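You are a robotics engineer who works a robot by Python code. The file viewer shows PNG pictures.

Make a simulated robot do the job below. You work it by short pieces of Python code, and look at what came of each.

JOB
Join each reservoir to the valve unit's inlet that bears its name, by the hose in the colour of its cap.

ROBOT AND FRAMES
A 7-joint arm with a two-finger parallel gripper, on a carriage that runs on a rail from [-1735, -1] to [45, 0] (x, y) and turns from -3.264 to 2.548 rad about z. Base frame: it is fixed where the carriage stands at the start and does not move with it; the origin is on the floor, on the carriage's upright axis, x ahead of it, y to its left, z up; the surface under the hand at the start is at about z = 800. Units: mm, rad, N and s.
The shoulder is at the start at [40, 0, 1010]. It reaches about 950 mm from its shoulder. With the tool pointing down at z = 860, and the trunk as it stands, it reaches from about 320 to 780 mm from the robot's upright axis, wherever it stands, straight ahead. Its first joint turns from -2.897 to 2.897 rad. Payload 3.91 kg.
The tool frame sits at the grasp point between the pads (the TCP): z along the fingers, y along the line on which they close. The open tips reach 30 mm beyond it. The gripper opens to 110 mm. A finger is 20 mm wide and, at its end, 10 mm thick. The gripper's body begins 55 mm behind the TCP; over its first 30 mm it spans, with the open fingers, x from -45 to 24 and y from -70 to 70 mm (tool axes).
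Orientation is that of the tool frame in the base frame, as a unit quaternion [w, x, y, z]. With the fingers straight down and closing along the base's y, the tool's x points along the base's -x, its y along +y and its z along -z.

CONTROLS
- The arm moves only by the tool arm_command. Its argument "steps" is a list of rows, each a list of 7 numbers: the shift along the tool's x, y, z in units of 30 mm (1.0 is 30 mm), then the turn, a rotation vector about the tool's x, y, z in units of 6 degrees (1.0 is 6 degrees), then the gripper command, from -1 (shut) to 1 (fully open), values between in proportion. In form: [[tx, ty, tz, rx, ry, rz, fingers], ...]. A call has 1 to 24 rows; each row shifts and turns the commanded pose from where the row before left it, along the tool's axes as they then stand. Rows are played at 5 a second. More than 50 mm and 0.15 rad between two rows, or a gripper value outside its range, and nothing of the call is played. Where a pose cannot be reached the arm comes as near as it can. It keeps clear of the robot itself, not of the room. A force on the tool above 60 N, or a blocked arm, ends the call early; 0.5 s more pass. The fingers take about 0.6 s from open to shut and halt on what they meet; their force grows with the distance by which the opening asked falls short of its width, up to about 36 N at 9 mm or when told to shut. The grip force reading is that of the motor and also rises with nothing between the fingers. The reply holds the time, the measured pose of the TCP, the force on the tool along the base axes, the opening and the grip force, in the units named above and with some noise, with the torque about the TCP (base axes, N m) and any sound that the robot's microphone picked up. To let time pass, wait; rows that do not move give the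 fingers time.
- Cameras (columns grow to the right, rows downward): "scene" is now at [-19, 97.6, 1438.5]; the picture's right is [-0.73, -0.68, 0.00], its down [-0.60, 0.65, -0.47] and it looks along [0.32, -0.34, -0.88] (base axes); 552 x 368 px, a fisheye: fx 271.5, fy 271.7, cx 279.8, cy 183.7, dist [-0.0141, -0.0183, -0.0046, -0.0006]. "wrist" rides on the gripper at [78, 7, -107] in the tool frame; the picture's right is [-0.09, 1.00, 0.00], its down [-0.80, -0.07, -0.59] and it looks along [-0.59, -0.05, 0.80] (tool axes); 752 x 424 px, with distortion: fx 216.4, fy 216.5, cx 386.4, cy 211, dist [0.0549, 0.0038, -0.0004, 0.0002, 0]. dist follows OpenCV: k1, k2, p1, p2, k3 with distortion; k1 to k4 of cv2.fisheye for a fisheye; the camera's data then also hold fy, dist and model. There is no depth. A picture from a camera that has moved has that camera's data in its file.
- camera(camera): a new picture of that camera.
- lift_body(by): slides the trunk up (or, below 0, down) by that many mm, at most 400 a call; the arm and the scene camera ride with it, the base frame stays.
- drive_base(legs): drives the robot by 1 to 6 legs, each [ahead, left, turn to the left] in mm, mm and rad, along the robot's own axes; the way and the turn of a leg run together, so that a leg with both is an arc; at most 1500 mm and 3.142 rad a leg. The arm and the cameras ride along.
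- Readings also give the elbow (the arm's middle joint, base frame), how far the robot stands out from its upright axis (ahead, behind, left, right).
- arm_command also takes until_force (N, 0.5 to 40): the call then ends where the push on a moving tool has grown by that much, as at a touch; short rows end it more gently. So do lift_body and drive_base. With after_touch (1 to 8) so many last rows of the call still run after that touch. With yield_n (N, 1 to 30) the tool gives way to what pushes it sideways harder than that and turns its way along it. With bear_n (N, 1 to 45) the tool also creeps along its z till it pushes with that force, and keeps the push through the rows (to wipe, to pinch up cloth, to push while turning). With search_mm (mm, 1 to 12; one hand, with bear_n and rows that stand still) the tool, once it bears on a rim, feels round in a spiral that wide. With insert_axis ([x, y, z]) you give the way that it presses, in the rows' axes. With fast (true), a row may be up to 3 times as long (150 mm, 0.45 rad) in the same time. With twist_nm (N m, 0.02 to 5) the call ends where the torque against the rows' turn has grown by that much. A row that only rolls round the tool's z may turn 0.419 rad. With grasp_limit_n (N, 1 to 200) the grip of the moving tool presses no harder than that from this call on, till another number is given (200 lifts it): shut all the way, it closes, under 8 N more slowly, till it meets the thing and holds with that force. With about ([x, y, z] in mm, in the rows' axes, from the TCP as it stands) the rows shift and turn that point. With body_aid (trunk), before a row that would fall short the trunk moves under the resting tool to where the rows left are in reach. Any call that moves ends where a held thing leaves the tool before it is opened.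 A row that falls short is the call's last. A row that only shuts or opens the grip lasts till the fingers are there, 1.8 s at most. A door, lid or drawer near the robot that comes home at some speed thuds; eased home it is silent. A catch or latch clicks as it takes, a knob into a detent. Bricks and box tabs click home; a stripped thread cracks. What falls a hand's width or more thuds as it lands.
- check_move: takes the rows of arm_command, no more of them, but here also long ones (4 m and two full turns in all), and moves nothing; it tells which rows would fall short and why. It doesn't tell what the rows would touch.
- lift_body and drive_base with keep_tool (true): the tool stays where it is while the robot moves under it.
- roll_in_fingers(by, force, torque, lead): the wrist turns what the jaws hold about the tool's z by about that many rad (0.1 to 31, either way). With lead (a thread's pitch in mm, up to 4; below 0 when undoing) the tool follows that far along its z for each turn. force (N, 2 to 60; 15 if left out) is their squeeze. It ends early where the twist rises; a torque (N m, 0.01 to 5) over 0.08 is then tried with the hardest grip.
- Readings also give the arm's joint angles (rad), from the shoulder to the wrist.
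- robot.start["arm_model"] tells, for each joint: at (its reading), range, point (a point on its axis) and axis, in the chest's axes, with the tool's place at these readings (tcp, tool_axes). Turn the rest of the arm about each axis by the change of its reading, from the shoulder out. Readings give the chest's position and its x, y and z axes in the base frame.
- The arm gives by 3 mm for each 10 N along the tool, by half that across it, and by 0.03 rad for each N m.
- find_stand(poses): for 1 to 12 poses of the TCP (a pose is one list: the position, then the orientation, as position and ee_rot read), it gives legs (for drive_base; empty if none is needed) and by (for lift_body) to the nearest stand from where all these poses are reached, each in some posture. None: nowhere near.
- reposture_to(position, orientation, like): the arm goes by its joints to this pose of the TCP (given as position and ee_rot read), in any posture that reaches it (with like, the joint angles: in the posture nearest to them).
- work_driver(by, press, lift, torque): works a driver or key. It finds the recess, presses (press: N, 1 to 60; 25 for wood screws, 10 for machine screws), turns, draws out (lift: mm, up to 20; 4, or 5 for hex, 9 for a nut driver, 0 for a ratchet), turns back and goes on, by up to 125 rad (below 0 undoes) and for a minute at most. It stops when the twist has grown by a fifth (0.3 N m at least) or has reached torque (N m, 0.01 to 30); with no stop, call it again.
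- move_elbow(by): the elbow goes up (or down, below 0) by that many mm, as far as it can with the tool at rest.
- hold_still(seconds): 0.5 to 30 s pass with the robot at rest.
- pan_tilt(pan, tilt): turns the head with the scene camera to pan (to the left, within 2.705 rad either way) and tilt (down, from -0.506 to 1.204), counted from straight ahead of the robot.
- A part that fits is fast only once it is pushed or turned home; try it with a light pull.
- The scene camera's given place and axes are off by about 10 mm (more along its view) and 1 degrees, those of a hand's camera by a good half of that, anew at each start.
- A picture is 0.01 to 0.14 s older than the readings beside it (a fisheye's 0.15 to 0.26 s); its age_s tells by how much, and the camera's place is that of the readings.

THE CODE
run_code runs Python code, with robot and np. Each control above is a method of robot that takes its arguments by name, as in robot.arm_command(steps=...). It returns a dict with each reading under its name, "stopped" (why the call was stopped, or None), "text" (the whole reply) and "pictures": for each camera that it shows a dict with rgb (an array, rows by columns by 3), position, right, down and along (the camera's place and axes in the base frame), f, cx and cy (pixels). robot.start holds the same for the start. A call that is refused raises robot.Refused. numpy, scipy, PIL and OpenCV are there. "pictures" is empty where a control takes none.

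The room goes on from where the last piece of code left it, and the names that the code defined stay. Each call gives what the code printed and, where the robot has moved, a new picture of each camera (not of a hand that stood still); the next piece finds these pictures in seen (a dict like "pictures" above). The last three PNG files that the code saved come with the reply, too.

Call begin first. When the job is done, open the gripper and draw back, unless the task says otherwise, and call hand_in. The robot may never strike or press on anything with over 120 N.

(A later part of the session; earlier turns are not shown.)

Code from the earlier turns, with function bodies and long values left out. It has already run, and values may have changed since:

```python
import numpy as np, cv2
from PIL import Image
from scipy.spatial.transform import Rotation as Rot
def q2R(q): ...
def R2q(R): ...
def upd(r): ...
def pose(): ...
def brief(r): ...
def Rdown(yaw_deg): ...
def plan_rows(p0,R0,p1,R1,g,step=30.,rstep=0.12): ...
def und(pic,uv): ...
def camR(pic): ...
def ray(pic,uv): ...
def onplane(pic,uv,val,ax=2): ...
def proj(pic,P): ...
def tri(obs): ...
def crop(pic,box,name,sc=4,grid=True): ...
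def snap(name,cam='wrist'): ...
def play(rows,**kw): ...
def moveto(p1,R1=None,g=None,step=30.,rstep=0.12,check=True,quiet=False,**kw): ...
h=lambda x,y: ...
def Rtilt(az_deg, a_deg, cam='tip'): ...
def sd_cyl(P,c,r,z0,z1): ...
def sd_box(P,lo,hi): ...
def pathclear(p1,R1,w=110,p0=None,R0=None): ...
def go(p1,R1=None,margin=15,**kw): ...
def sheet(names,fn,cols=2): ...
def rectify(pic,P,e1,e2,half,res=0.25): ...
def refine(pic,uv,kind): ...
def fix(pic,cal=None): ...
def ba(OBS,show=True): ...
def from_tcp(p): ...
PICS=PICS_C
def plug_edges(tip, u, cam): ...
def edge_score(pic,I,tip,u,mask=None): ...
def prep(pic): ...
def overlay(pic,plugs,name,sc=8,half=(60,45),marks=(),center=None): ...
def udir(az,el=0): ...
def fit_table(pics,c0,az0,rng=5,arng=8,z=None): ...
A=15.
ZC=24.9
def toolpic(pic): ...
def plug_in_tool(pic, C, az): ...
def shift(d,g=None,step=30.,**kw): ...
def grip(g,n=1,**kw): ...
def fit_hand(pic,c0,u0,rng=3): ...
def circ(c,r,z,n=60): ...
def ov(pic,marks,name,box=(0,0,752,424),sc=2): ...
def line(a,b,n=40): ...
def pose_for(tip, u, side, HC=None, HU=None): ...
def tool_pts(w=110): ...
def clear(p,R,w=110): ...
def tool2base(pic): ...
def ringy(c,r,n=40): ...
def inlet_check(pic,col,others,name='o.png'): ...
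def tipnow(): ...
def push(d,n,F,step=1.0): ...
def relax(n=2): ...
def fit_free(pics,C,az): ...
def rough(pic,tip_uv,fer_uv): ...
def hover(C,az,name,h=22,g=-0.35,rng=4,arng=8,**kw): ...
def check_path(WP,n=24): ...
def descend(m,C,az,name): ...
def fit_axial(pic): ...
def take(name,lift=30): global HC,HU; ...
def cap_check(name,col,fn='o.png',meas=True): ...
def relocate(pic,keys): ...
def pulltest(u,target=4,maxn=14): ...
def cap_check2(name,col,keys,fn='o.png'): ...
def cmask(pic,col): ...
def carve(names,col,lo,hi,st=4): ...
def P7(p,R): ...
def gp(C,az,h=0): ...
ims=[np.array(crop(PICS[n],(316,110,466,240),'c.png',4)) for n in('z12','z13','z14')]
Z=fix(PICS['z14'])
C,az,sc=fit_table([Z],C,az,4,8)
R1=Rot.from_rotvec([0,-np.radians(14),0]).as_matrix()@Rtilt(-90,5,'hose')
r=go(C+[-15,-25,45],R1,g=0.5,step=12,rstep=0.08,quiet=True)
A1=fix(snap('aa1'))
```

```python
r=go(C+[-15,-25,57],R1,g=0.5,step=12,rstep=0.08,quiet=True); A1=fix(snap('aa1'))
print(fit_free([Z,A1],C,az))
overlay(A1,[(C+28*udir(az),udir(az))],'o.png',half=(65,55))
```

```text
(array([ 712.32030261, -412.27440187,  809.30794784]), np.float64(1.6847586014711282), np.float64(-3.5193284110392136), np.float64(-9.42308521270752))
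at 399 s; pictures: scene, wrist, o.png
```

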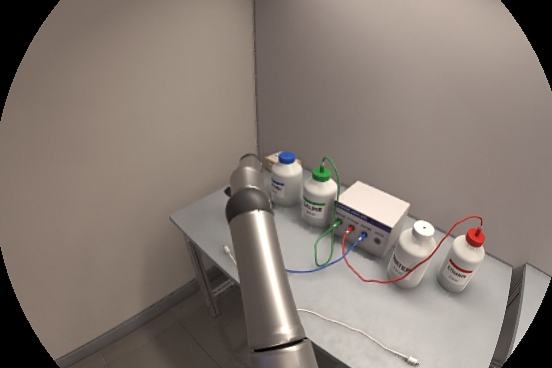

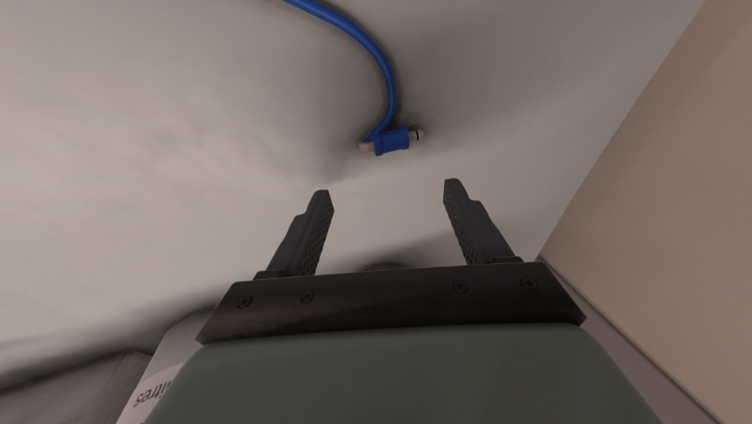

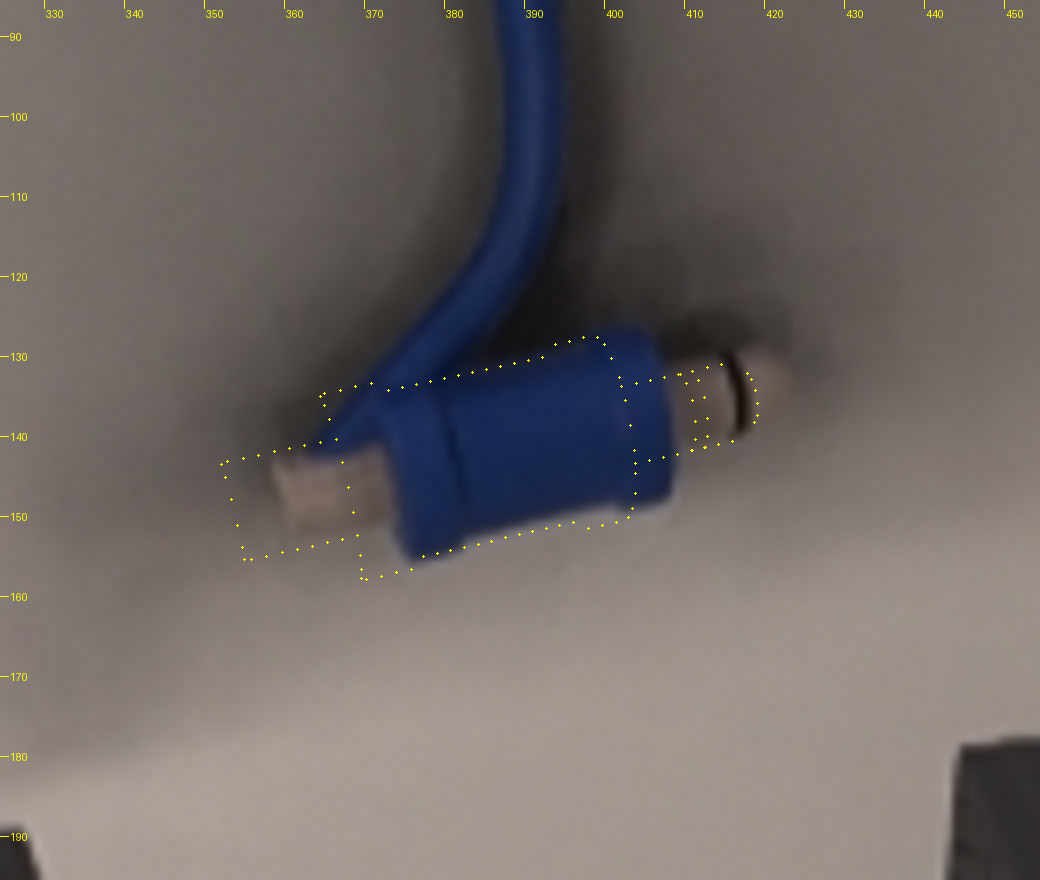

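```python
Ca,aa,sa=fit_table([A1],C+[4.5,0,0],az,3,4); print(Ca,aa,sa)
Cf,af,ef,sf=fit_free([Z,A1],Ca,aa); print(Cf,af,ef,sf)
H=onplane(A1,[(365,140),(375,130),(385,118),(390,105),(390,90),(385,70)],803.5); u=udir(af); tip=Cf+28*u
print(np.c_[(tip-H)@u,(H-tip)@udir(af+90)].round(1))
overlay(A1,[(Cf+28*udir(af,ef),udir(af,ef))],'o.png',half=(65,55))
Rg=Rtilt(af,A,'hose'); r=go(Cf+14*u-ZC*Rg[:,2]+[0,0,20],Rg,g=-0.45,step=10,rstep=0.08,margin=8)
m=fix(snap('aa2')); overlay(m,[(Cf+28*udir(af,ef),udir(af,ef))],'o2.png')
```

```text
[ 716.71629659 -412.09535963  808.7       ] 0.40964488124999276 -5.137125015258789
[ 718.09913377 -414.01979241  804.28765484] 1.4898607057277018 2.13184392545994 -10.62579345703125
[[45.7  4.5]
 [37.  10.2]
 [28.4 17. ]
 [23.8 24.8]
 [22.8 33.8]
 [24.9 45.1]]
clearance (16.5, 'table', 'finger', np.float64(0.83))
t 403.6 pos [724.9, -414.8, 849.9] q [0.132, -0.012, 0.991, -0.001] F [-0.4, 1.1, -0.6] T [-0.01, -0.01, 0.0] w 30.5 gf 0.0 stop None
  j [0.628, 1.187, 0.059, 0.679, 0.112, 1.061, -0.682] elbow [376.8, -214.5, 1111.6]
   joints allow a turn about the tool's z of : [3.84, -2.443]
  err [-0.8 -1.   1.6] [-0.29 -0.18 -0.14]
at 404 s; pictures: scene, wrist, o.png, o2.png
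```

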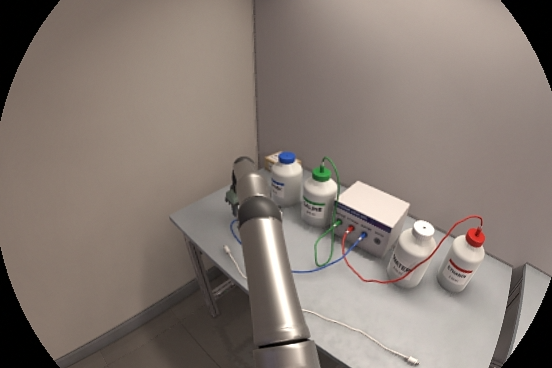

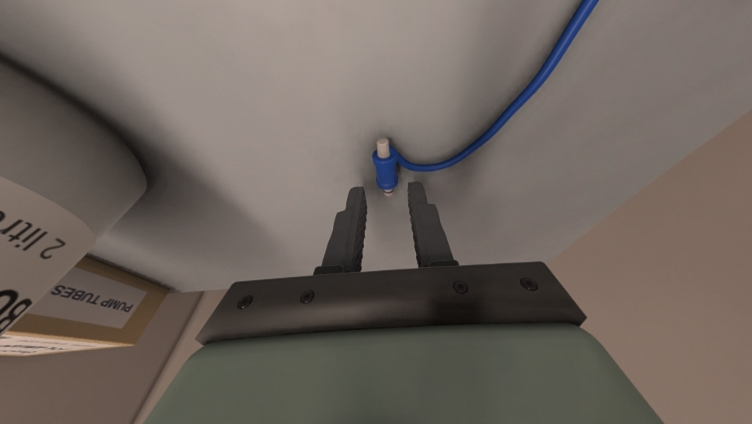

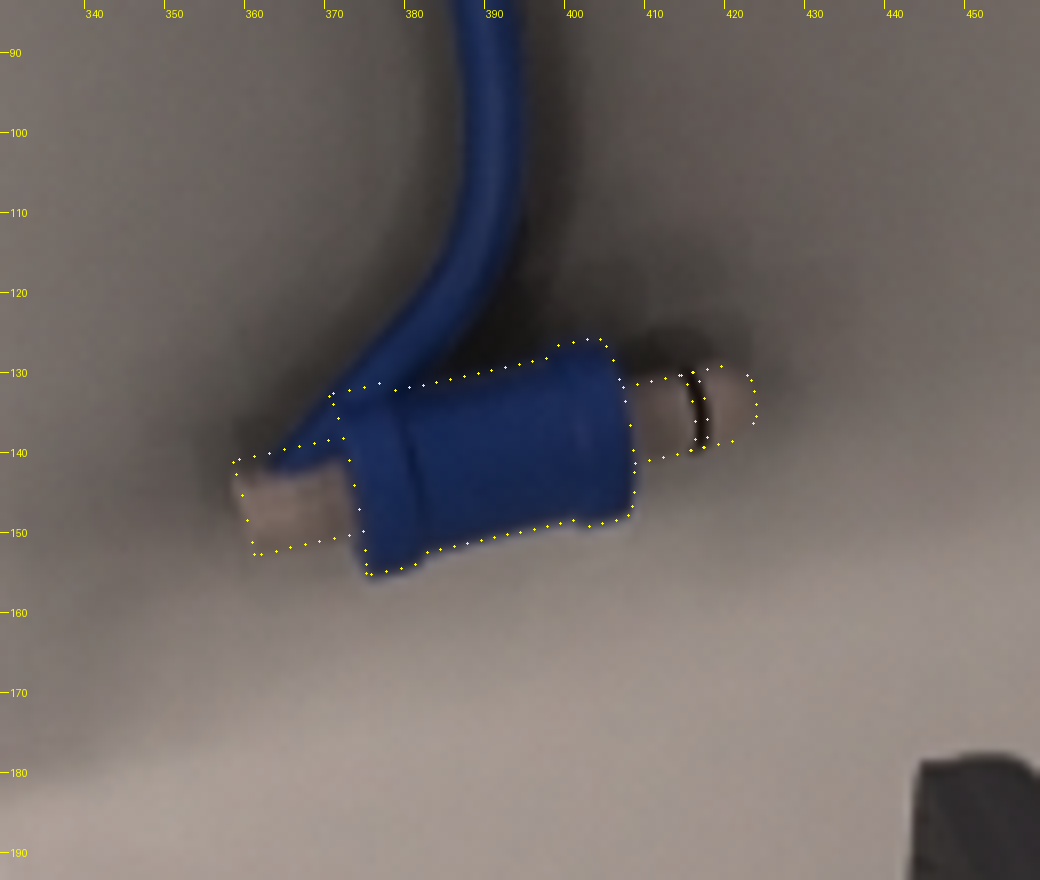

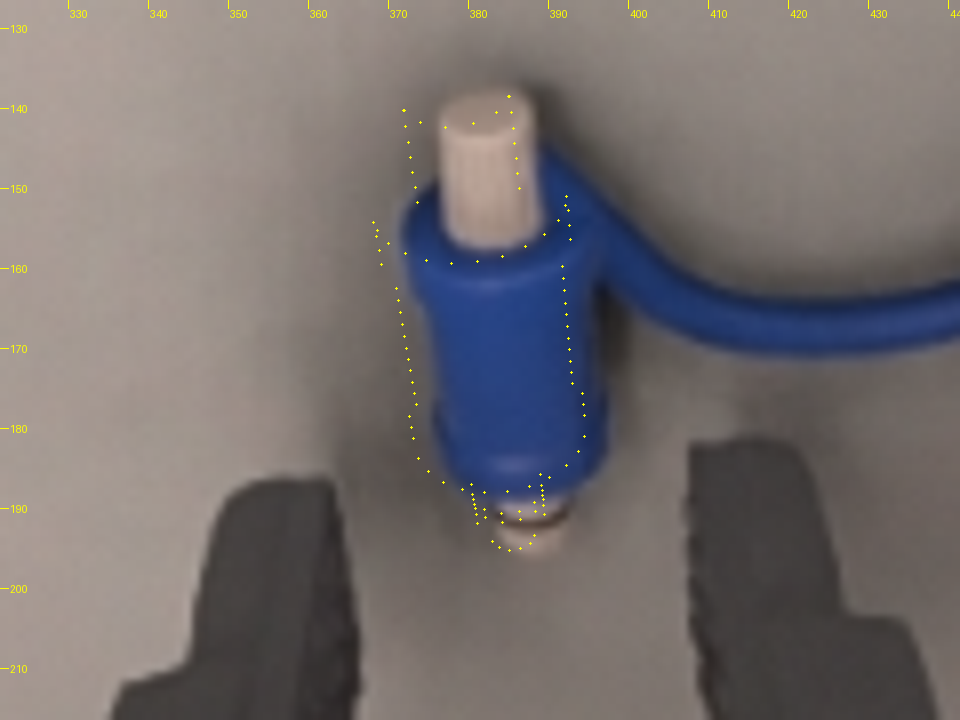

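```python
C,az,sc=fit_table([m],Ca,aa,3,4); print(C,az)
r=grip(-0.56)
ct,ut=plug_in_tool(m,C+14.0*udir(az),az); p,R=pose(); d=R@(ct-np.array([-0.5,0,ZC])); print(d)
r=shift([d[0],d[1],d[2]+7],step=6); r=shift([0,0,-11],step=1.0,until_force=2.5); print(r['position'],r['wrist_force'])
m=fix(snap('aa3')); crop(m,(330,130,450,230),'o.png',8)
```

```text
[ 715.4338082  -411.56807875  808.7       ] 1.4169984400947486
[ -2.36187748   0.66946747 -16.22656018]
STOPPED stopped in row 6: the force on the tool changed by as much as was asked; the commanded pose now lies on the row's line, as far along as the tool got
[723.3, -413.2, 837.3] [-0.3, 0.3, 0.3]
at 406 s; pictures: scene, wrist, o.png
```

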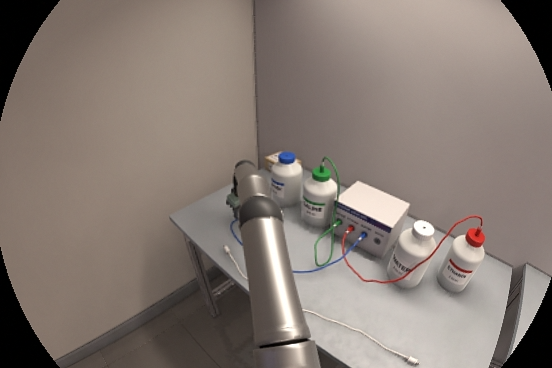

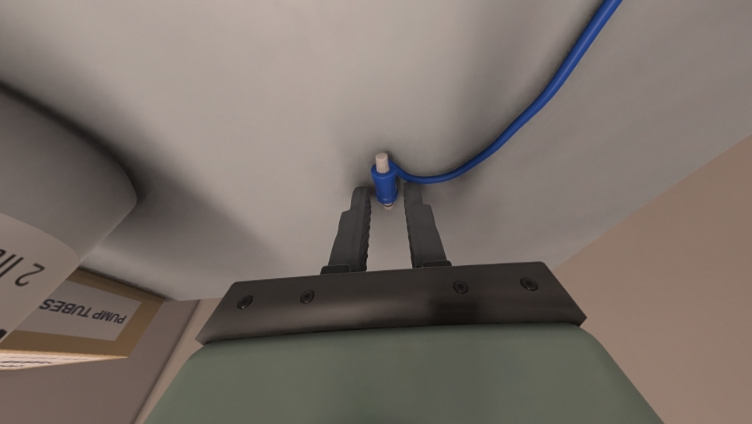

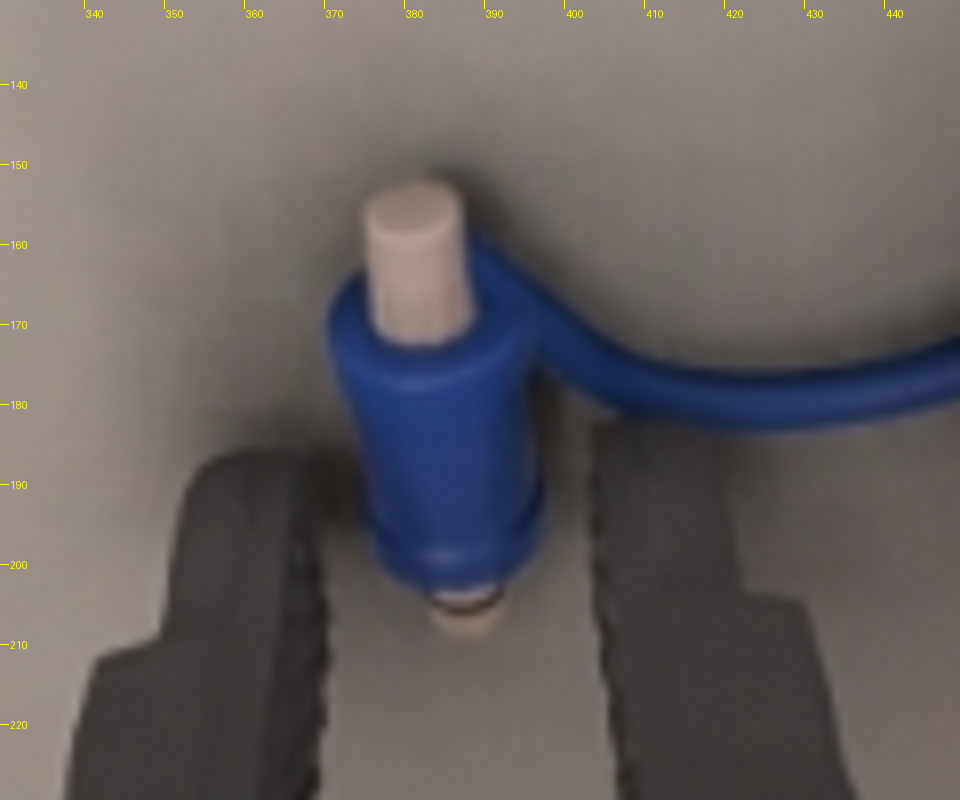

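```python
r=shift([0,0,2]); r=shift(3.5*udir(az)); r=shift([0,0,-12],step=1.0,until_force=2.5); print(r['position'],r['wrist_force'])
m=fix(snap('aa4')); crop(m,(330,130,450,230),'o.png',8)
```

```text
STOPPED stopped in row 9: the force on the tool changed by as much as was asked; the commanded pose now lies on the row's line, as far along as the tool got
[726.0, -412.5, 830.5] [0.8, -0.8, 0.2]
at 410 s; pictures: scene, wrist, o.png
```

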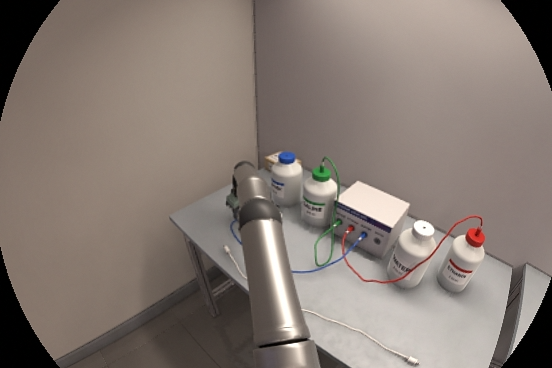

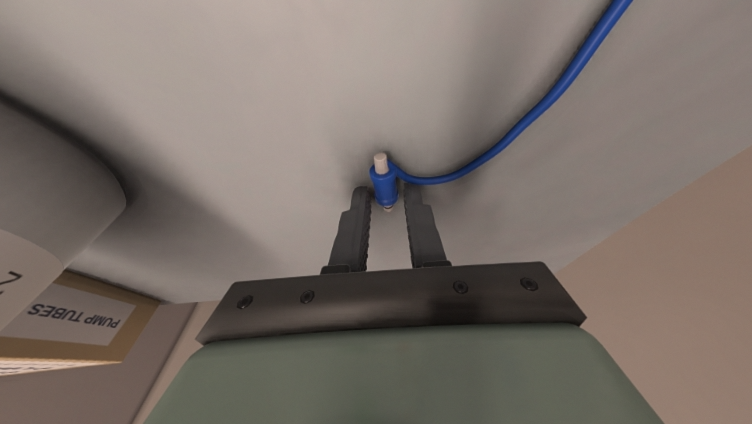

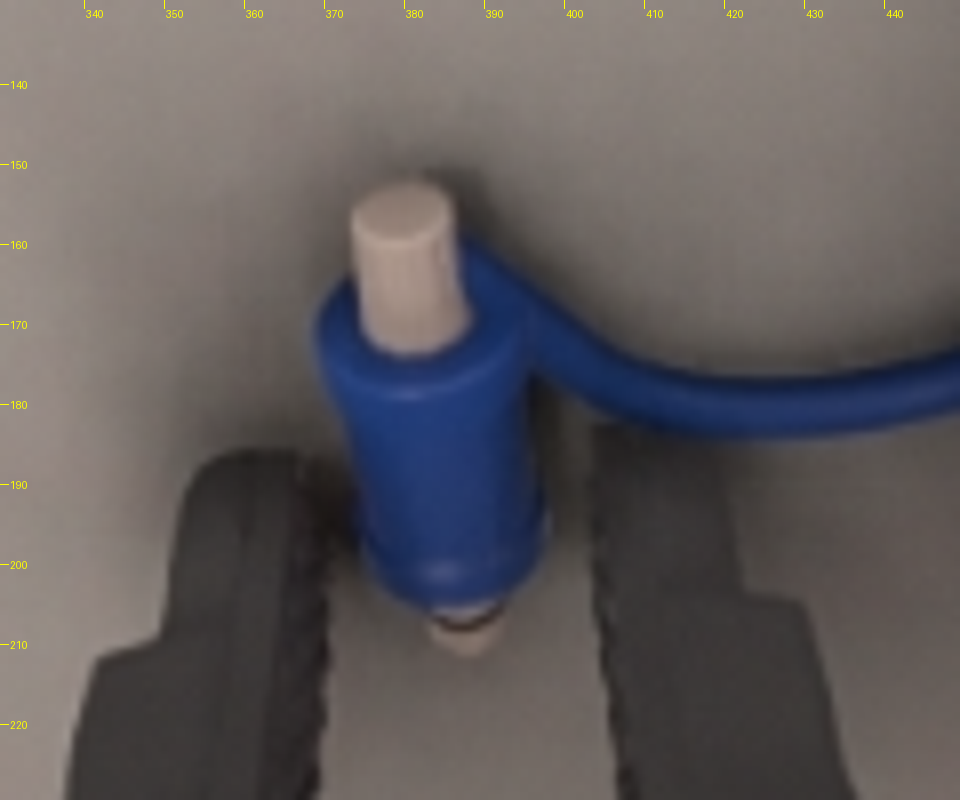

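```python
r=grip(-0.66); r=grip(-1,2); print(r['grip_width'],r['grasp_force'])
r=shift([0,0,30],step=8); snap('ab1')
r=go([640,-250,930],Rtilt(25,15,'hose'),step=12,rstep=0.06,quiet=True); snap('ab2')
r=go([590,-90,960],Rtilt(50,15,'hose'),step=10,rstep=0.06,quiet=True,until_force=2.5); snap('ab3'); print(r['position'],r['wrist_force'])
r=go([610,-40,970],Rtilt(56,15,'hose'),step=4,rstep=0.06,quiet=True,until_force=2.5); snap('ab4'); print(r['position'],r['wrist_force'])
ims=[np.array(crop(PICS[n],(316,60,466,240),'c.png',3)) for n in('ab1','ab2','ab3','ab4')]
Image.fromarray(np.hstack(ims)).save('c.png')
```

```text
15.3 36.1
[590.0, -89.7, 959.2] [-0.2, -0.1, -0.5]
[610.5, -41.4, 971.7] [-0.5, 0.0, -0.7]
at 427 s; pictures: scene, wrist, c.png
```

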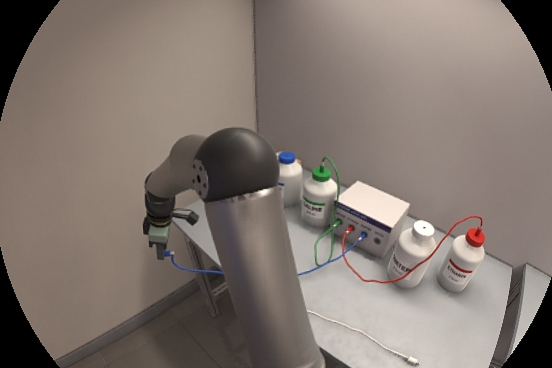

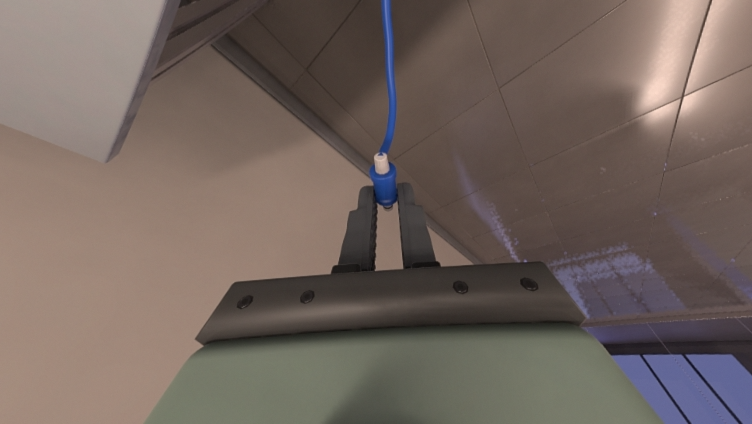

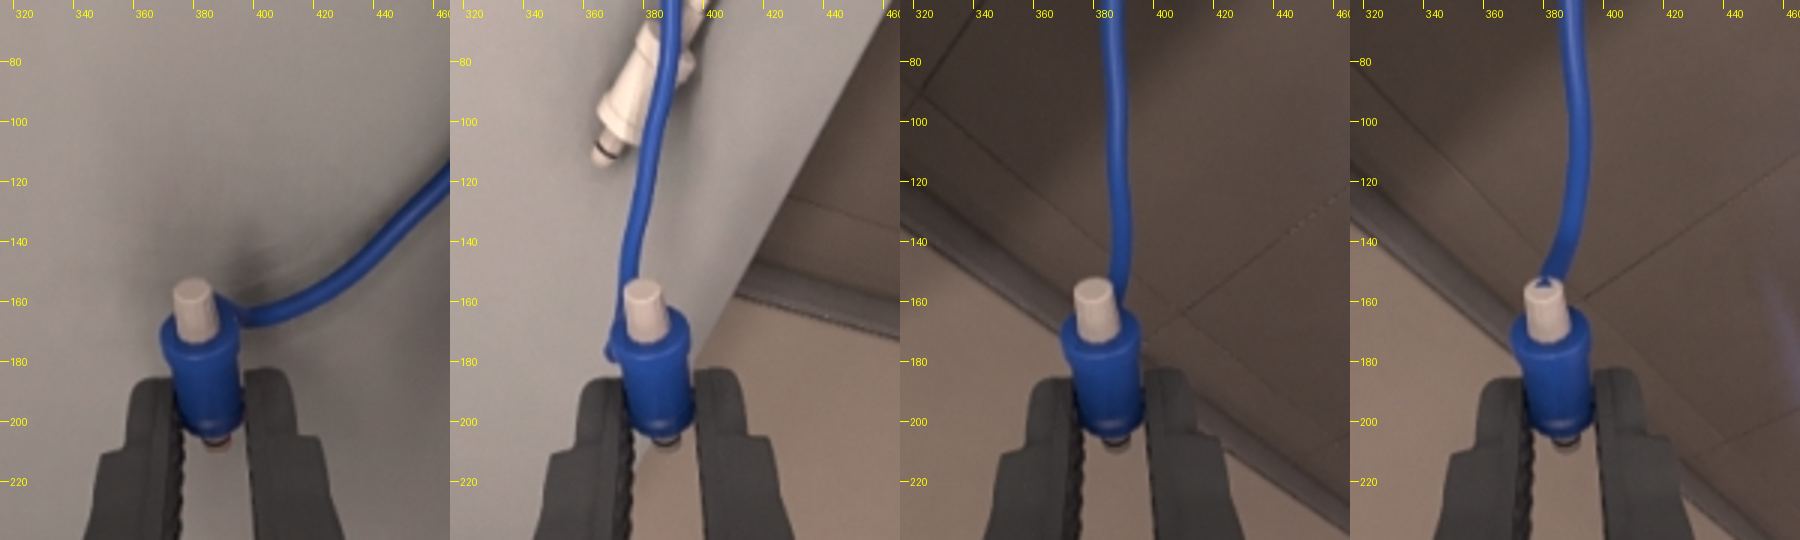

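```python
names=[]
for i in range(4):
    r=shift(udir(57,8)*12,step=2,until_force=2.0); st=r['stopped']; r=upd(robot.hold_still(seconds=1)); print(r['position'],r['mean force'])
    snap(f'ac{i}'); names.append(f'ac{i}')
    if st or np.linalg.norm(r['mean force'])>1.3: break
Image.fromarray(np.hstack([np.array(crop(PICS[n],(316,60,466,240),'c.png',3)) for n in names])).save('c.png')
gs=snap('gs','scene'); u=proj(gs,pose()[0])[0]; crop(gs,(u[0]-30,u[1]-50,u[0]+240,u[1]+60),'s.png',5)
```

```text
[616.8, -30.2, 973.4] [-0.39, -0.14, -0.37]
[623.8, -22.0, 976.3] [-0.3, -0.08, -0.01]
[632.0, -11.1, 977.0] [-0.2, -0.26, -0.29]
[636.9, -3.0, 980.1] [-0.46, -0.24, -0.1]
at 437 s; pictures: scene, wrist, c.png, s.png
```

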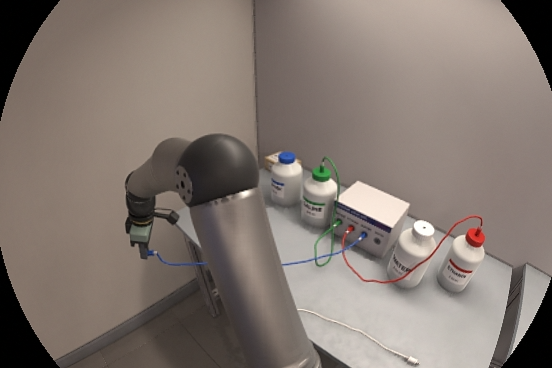

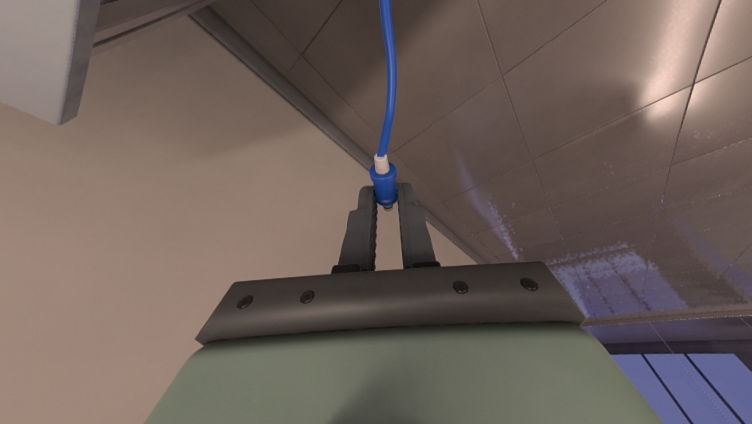

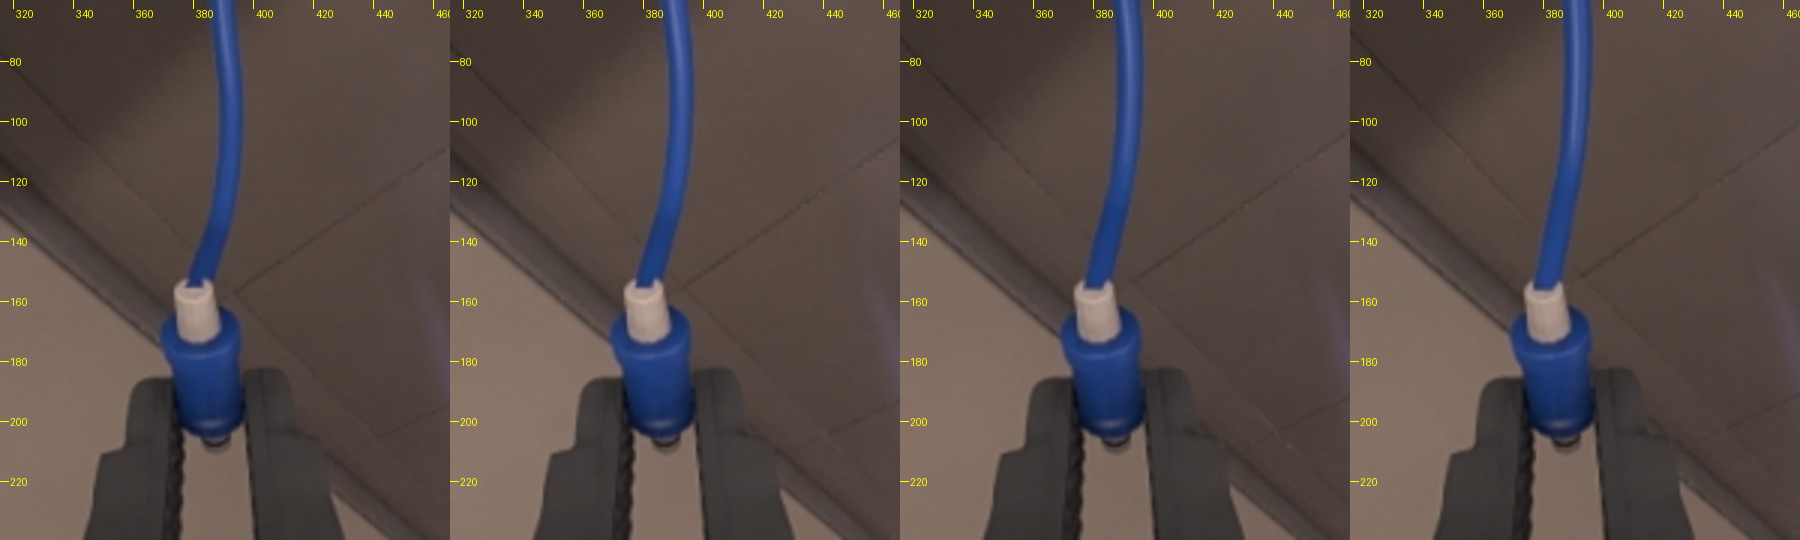

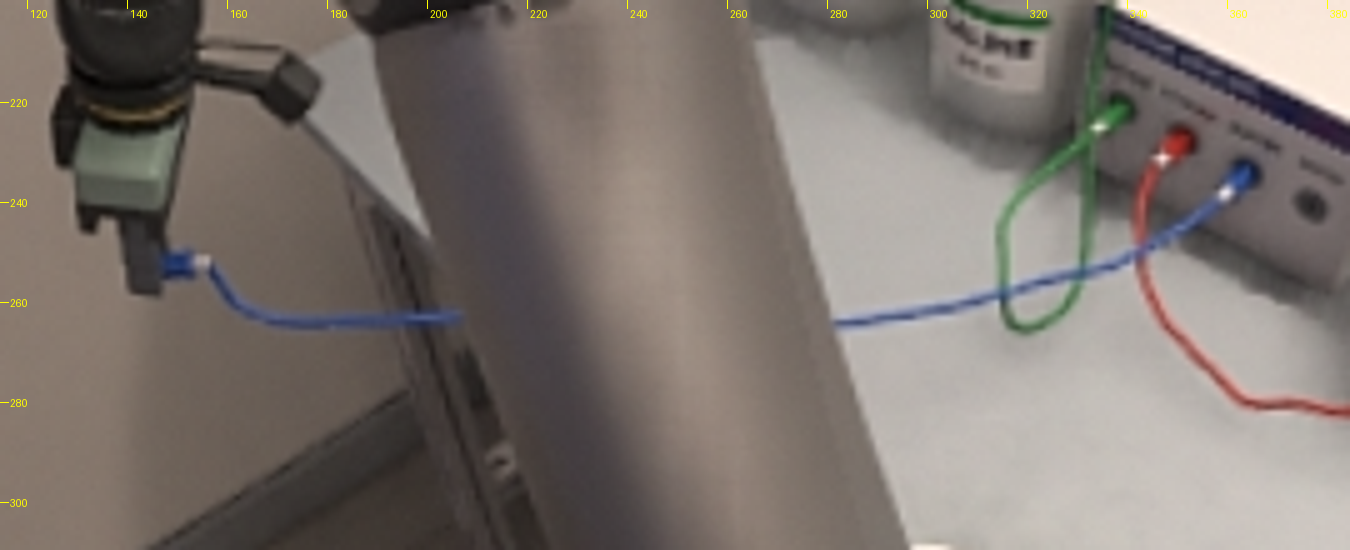

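```python
names=[]
for i in range(6):
    r=shift(udir(57,8)*6,step=1,until_force=2.0); st=r['stopped']; r=upd(robot.hold_still(seconds=1.5)); print(r['position'],r['mean force'])
    snap(f'ad{i}'); names.append(f'ad{i}')
    if st or np.linalg.norm(r['mean force'])>1.6: break
Image.fromarray(np.hstack([np.array(crop(PICS[n],(336,60,436,240),'c.png',3)) for n in names])).save('c.png')
gs=snap('gs','scene'); u=proj(gs,pose()[0])[0]; crop(gs,(u[0]-30,u[1]-50,u[0]+240,u[1]+60),'s.png',5)
```

```text
[640.1, 2.6, 980.8] [-0.08, -0.21, -0.23]
[644.1, 7.3, 981.4] [0.01, -0.45, -0.44]
[646.0, 13.0, 981.8] [-0.52, -0.58, -0.32]
[651.1, 16.8, 982.6] [-0.41, -0.61, -0.14]
[653.6, 23.0, 984.2] [-1.2, -1.4, -0.77]
at 453 s; pictures: scene, wrist, c.png, s.png
```

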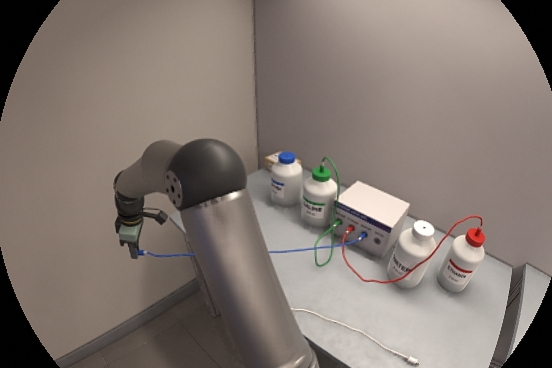

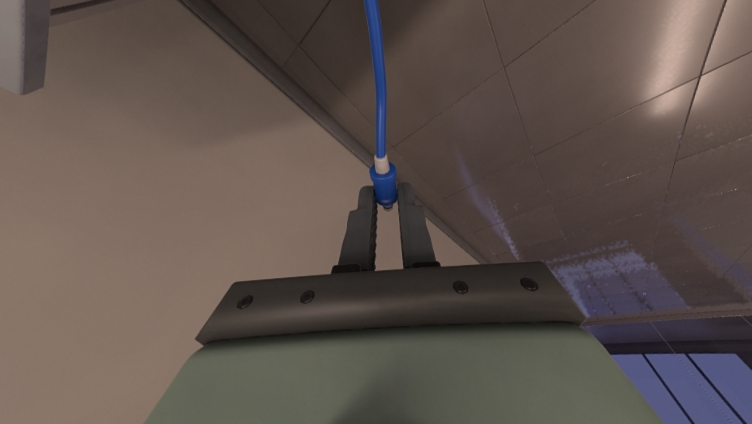

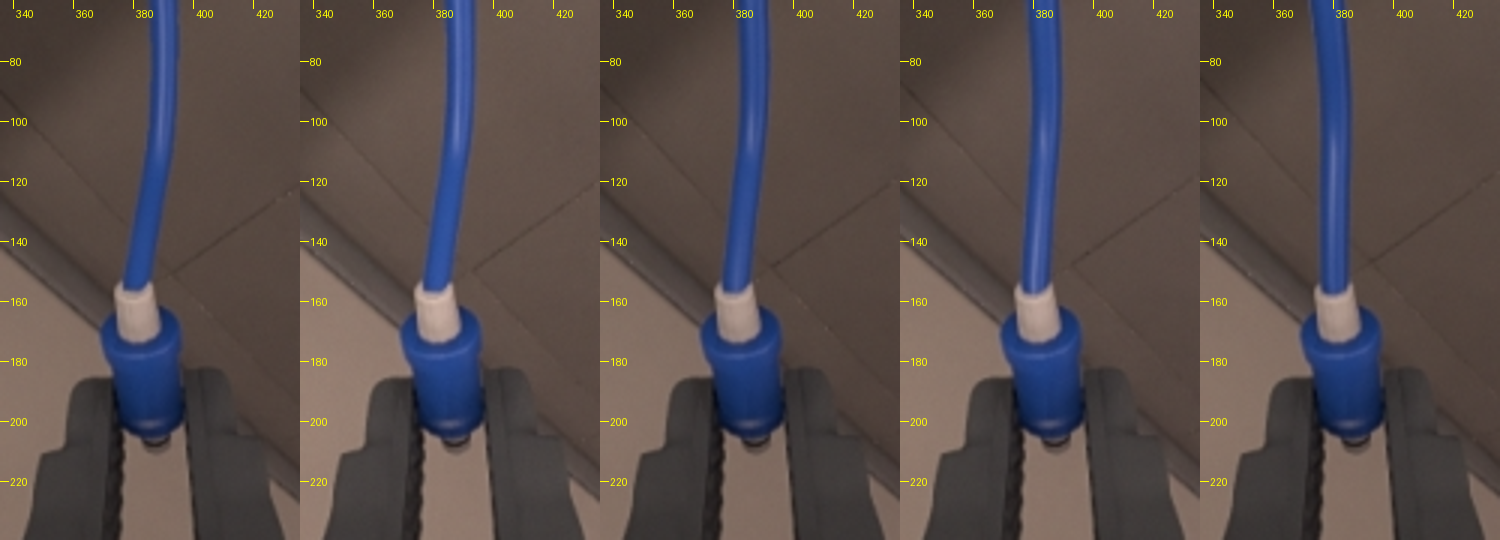

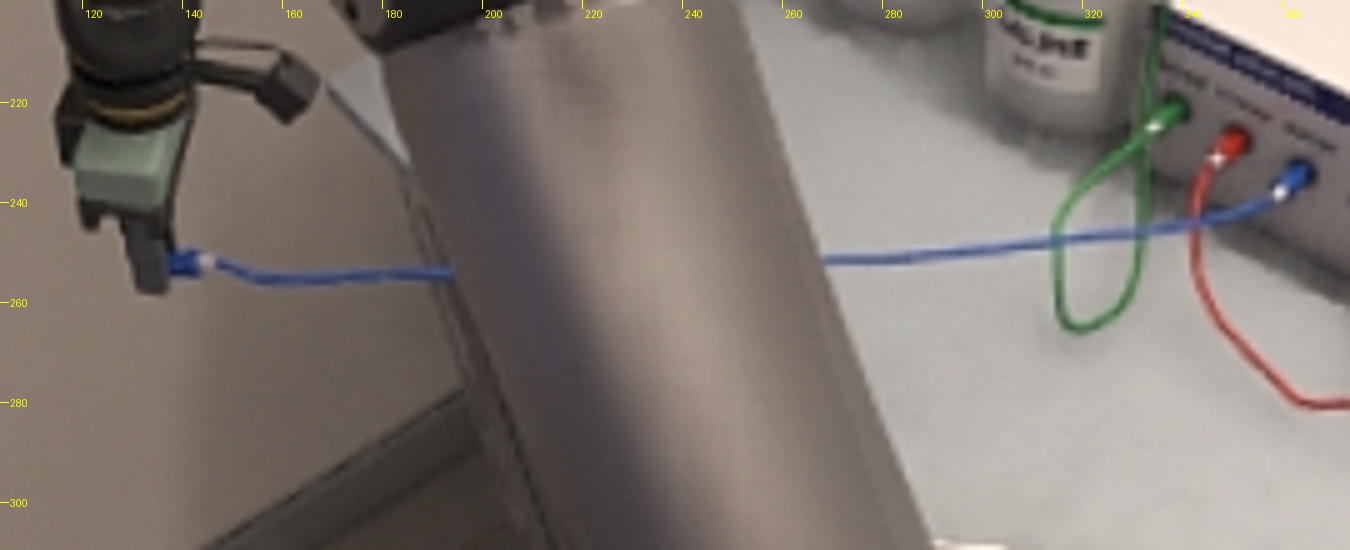

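```python
names=[]
for i,dd in enumerate((15,30,50)):
    r=shift(-udir(57,8)*dd,step=5); r=upd(robot.hold_still(seconds=1)); snap(f'ae{i}'); names.append(f'ae{i}')
Image.fromarray(np.hstack([np.array(crop(PICS[n],(336,60,436,240),'c.png',3)) for n in names])).save('c.png')
gs=snap('gs','scene'); u=proj(gs,pose()[0])[0]; crop(gs,(u[0]-30,u[1]-50,u[0]+240,u[1]+60),'s.png',5)
```

```text
at 461 s; pictures: scene, wrist, c.png, s.png
```

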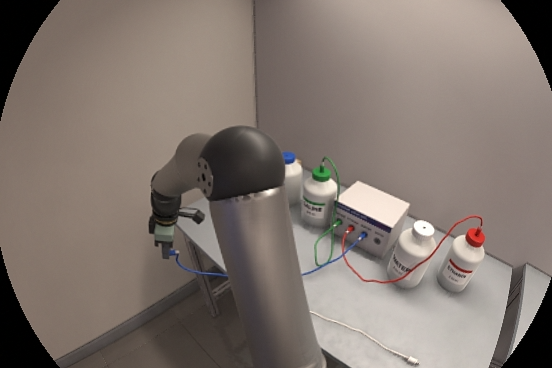

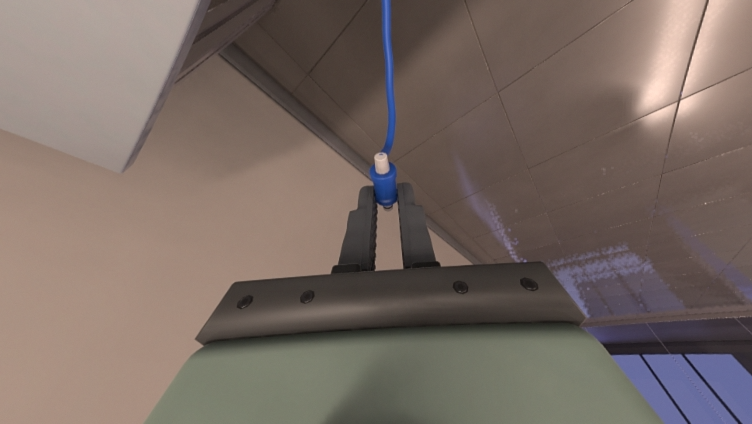

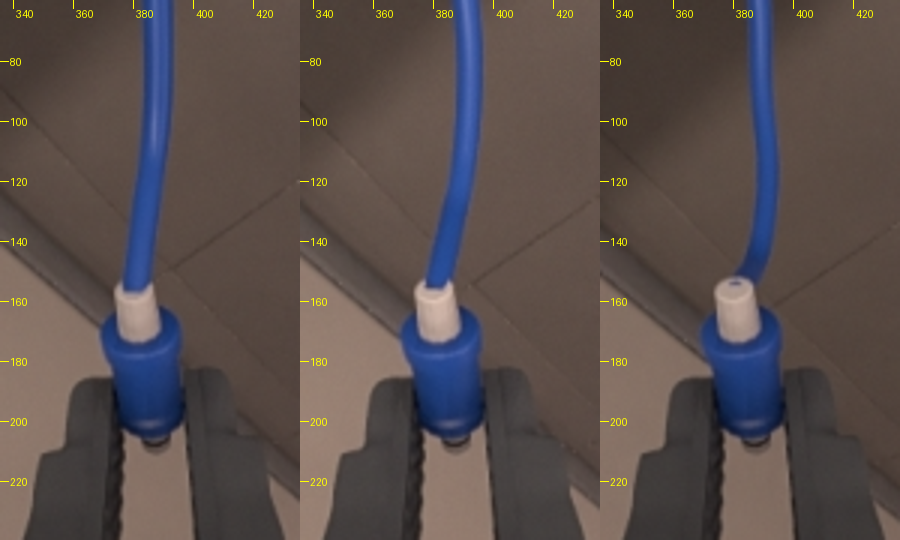

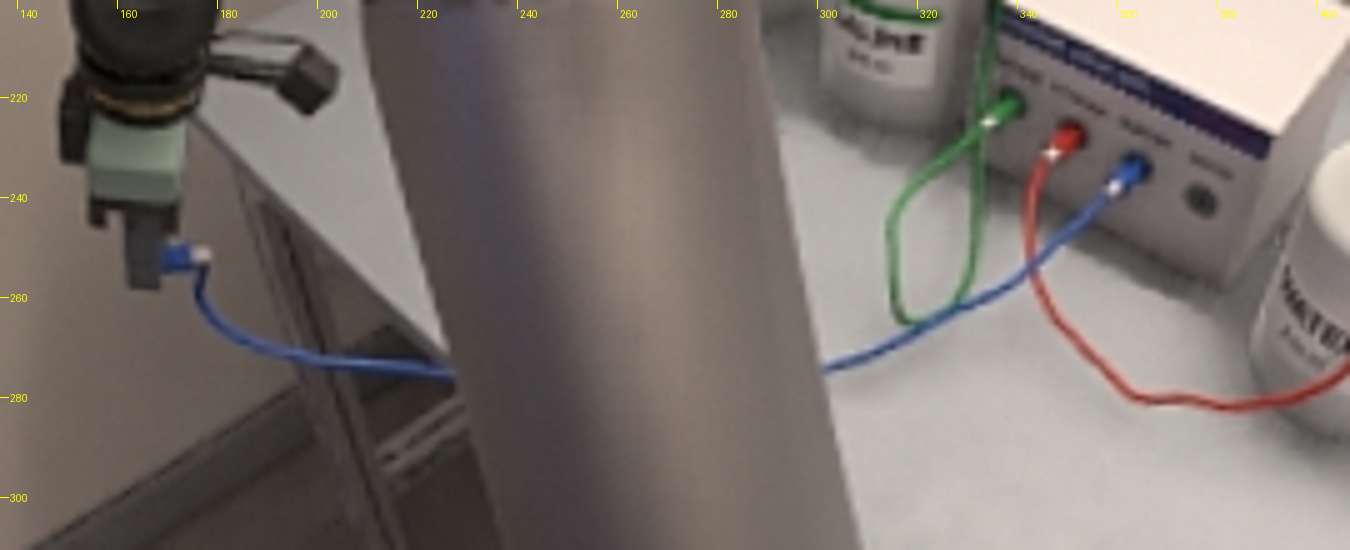

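```python
r=go([640,-230,1000],Rtilt(35,15,'hose'),step=12,rstep=0.06,quiet=True)
r=go([730,-380,940],Rtilt(10,18,'hose'),step=12,rstep=0.06,quiet=True)
r=go([720,-400,850],Rtilt(5,15,'hose'),step=8,rstep=0.06,quiet=True)
r=shift([0,0,-20],step=1.0,until_force=2.5); print(r['position'],r['wrist_force']); snap('af1')
r=grip(-0.66); r=grip(-0.55); r=grip(-0.2,2); snap('af2')
r=shift([-10,0,50],step=8); snap('af3')
Image.fromarray(np.hstack([np.array(crop(PICS[n],(316,100,466,240),'c.png',4)) for n in('af1','af2','af3')])).save('c.png')
r=go([560,-380,1020],Rtilt(-90,0,'hose'),g=0.3,step=20,rstep=0.1,quiet=True); k2=snap('af4'); crop(k2,(0,0,752,424),'o2.png',2)
```

```text
STOPPED stopped in row 20: the force on the tool changed by as much as was asked; the commanded pose now lies on the row's line, as far along as the tool got
[720.1, -400.4, 831.6] [-0.3, -0.1, 1.3]
at 484 s; pictures: scene, wrist, c.png, o2.png
```

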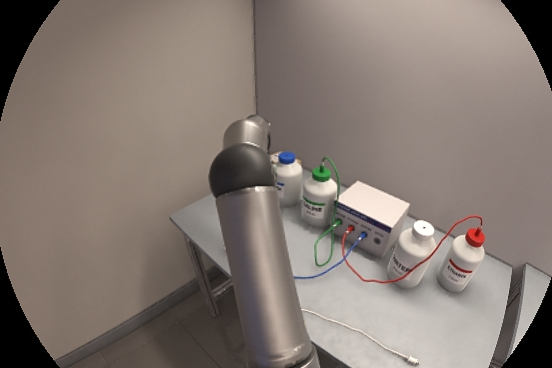

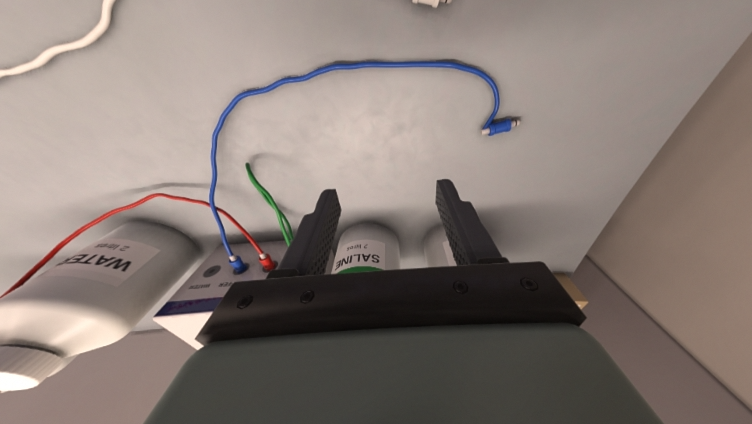

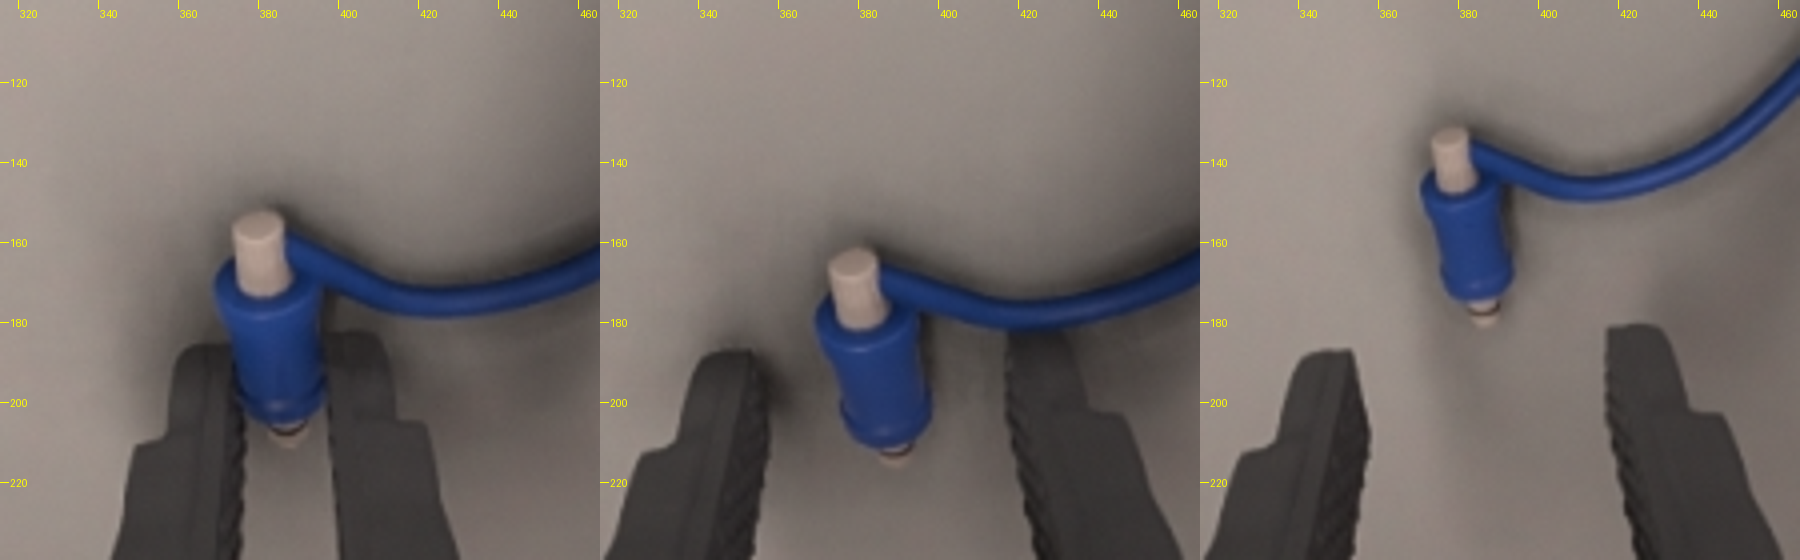

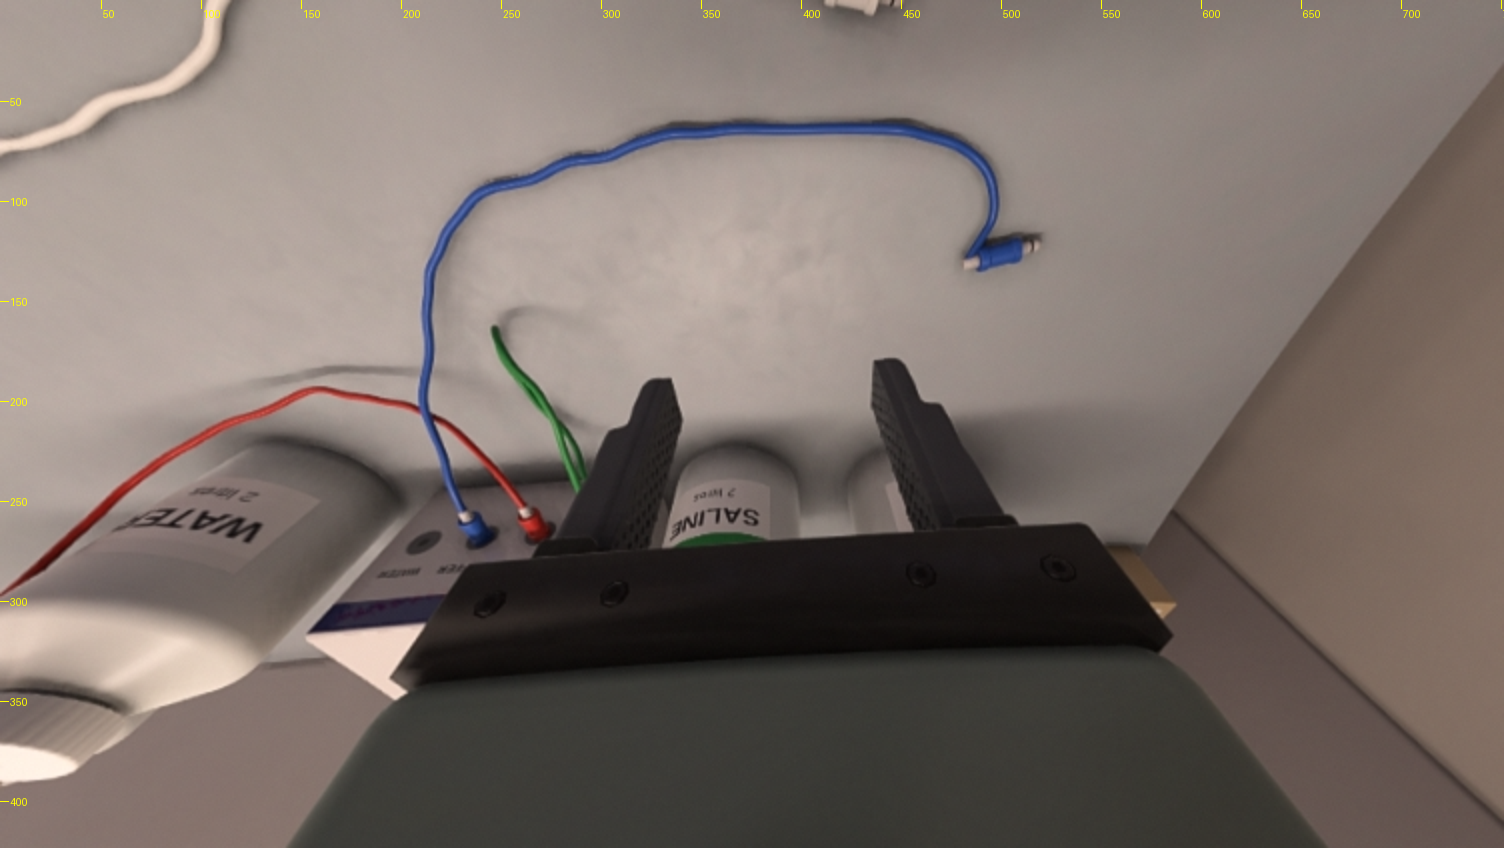

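```python
K=fix(k2); P=onplane(K,[(370,64),(385,64),(400,64)],803.5); print(P); d=P[2]-P[0]; azh=np.degrees(np.arctan2(d[1],d[0]))
r=go([P[1][0],P[1][1],850],Rtilt(azh,0,'hose'),g=-0.6,margin=10,step=15,rstep=0.1)
m=fix(snap('ag1')); crop(m,(300,100,480,260),'o.png',5)
```

```text
[[ 547.96273055 -311.1537918   803.5       ]
 [ 566.12638554 -312.85374132  803.5       ]
 [ 584.28459204 -314.62797465  803.5       ]]
clearance (19.7, 'table', 'finger', np.float64(1.0))
t 487.3 pos [566.8, -313.3, 852.0] q [0.0, 0.046, 0.999, 0.0] F [1.1, 0.0, -0.3] T [-0.02, 0.02, -0.02] w 22.1 gf 0.0 stop None
  j [0.565, 0.733, -0.005, 1.557, 0.002, 0.852, -0.48] elbow [316.2, -151.3, 1267.6]
   joints allow a turn about the tool's z of : [4.189, -3.142]
  err [ 0.7 -0.4  2. ] [0.   0.   0.19]
at 487 s; pictures: scene, wrist, o.png
```

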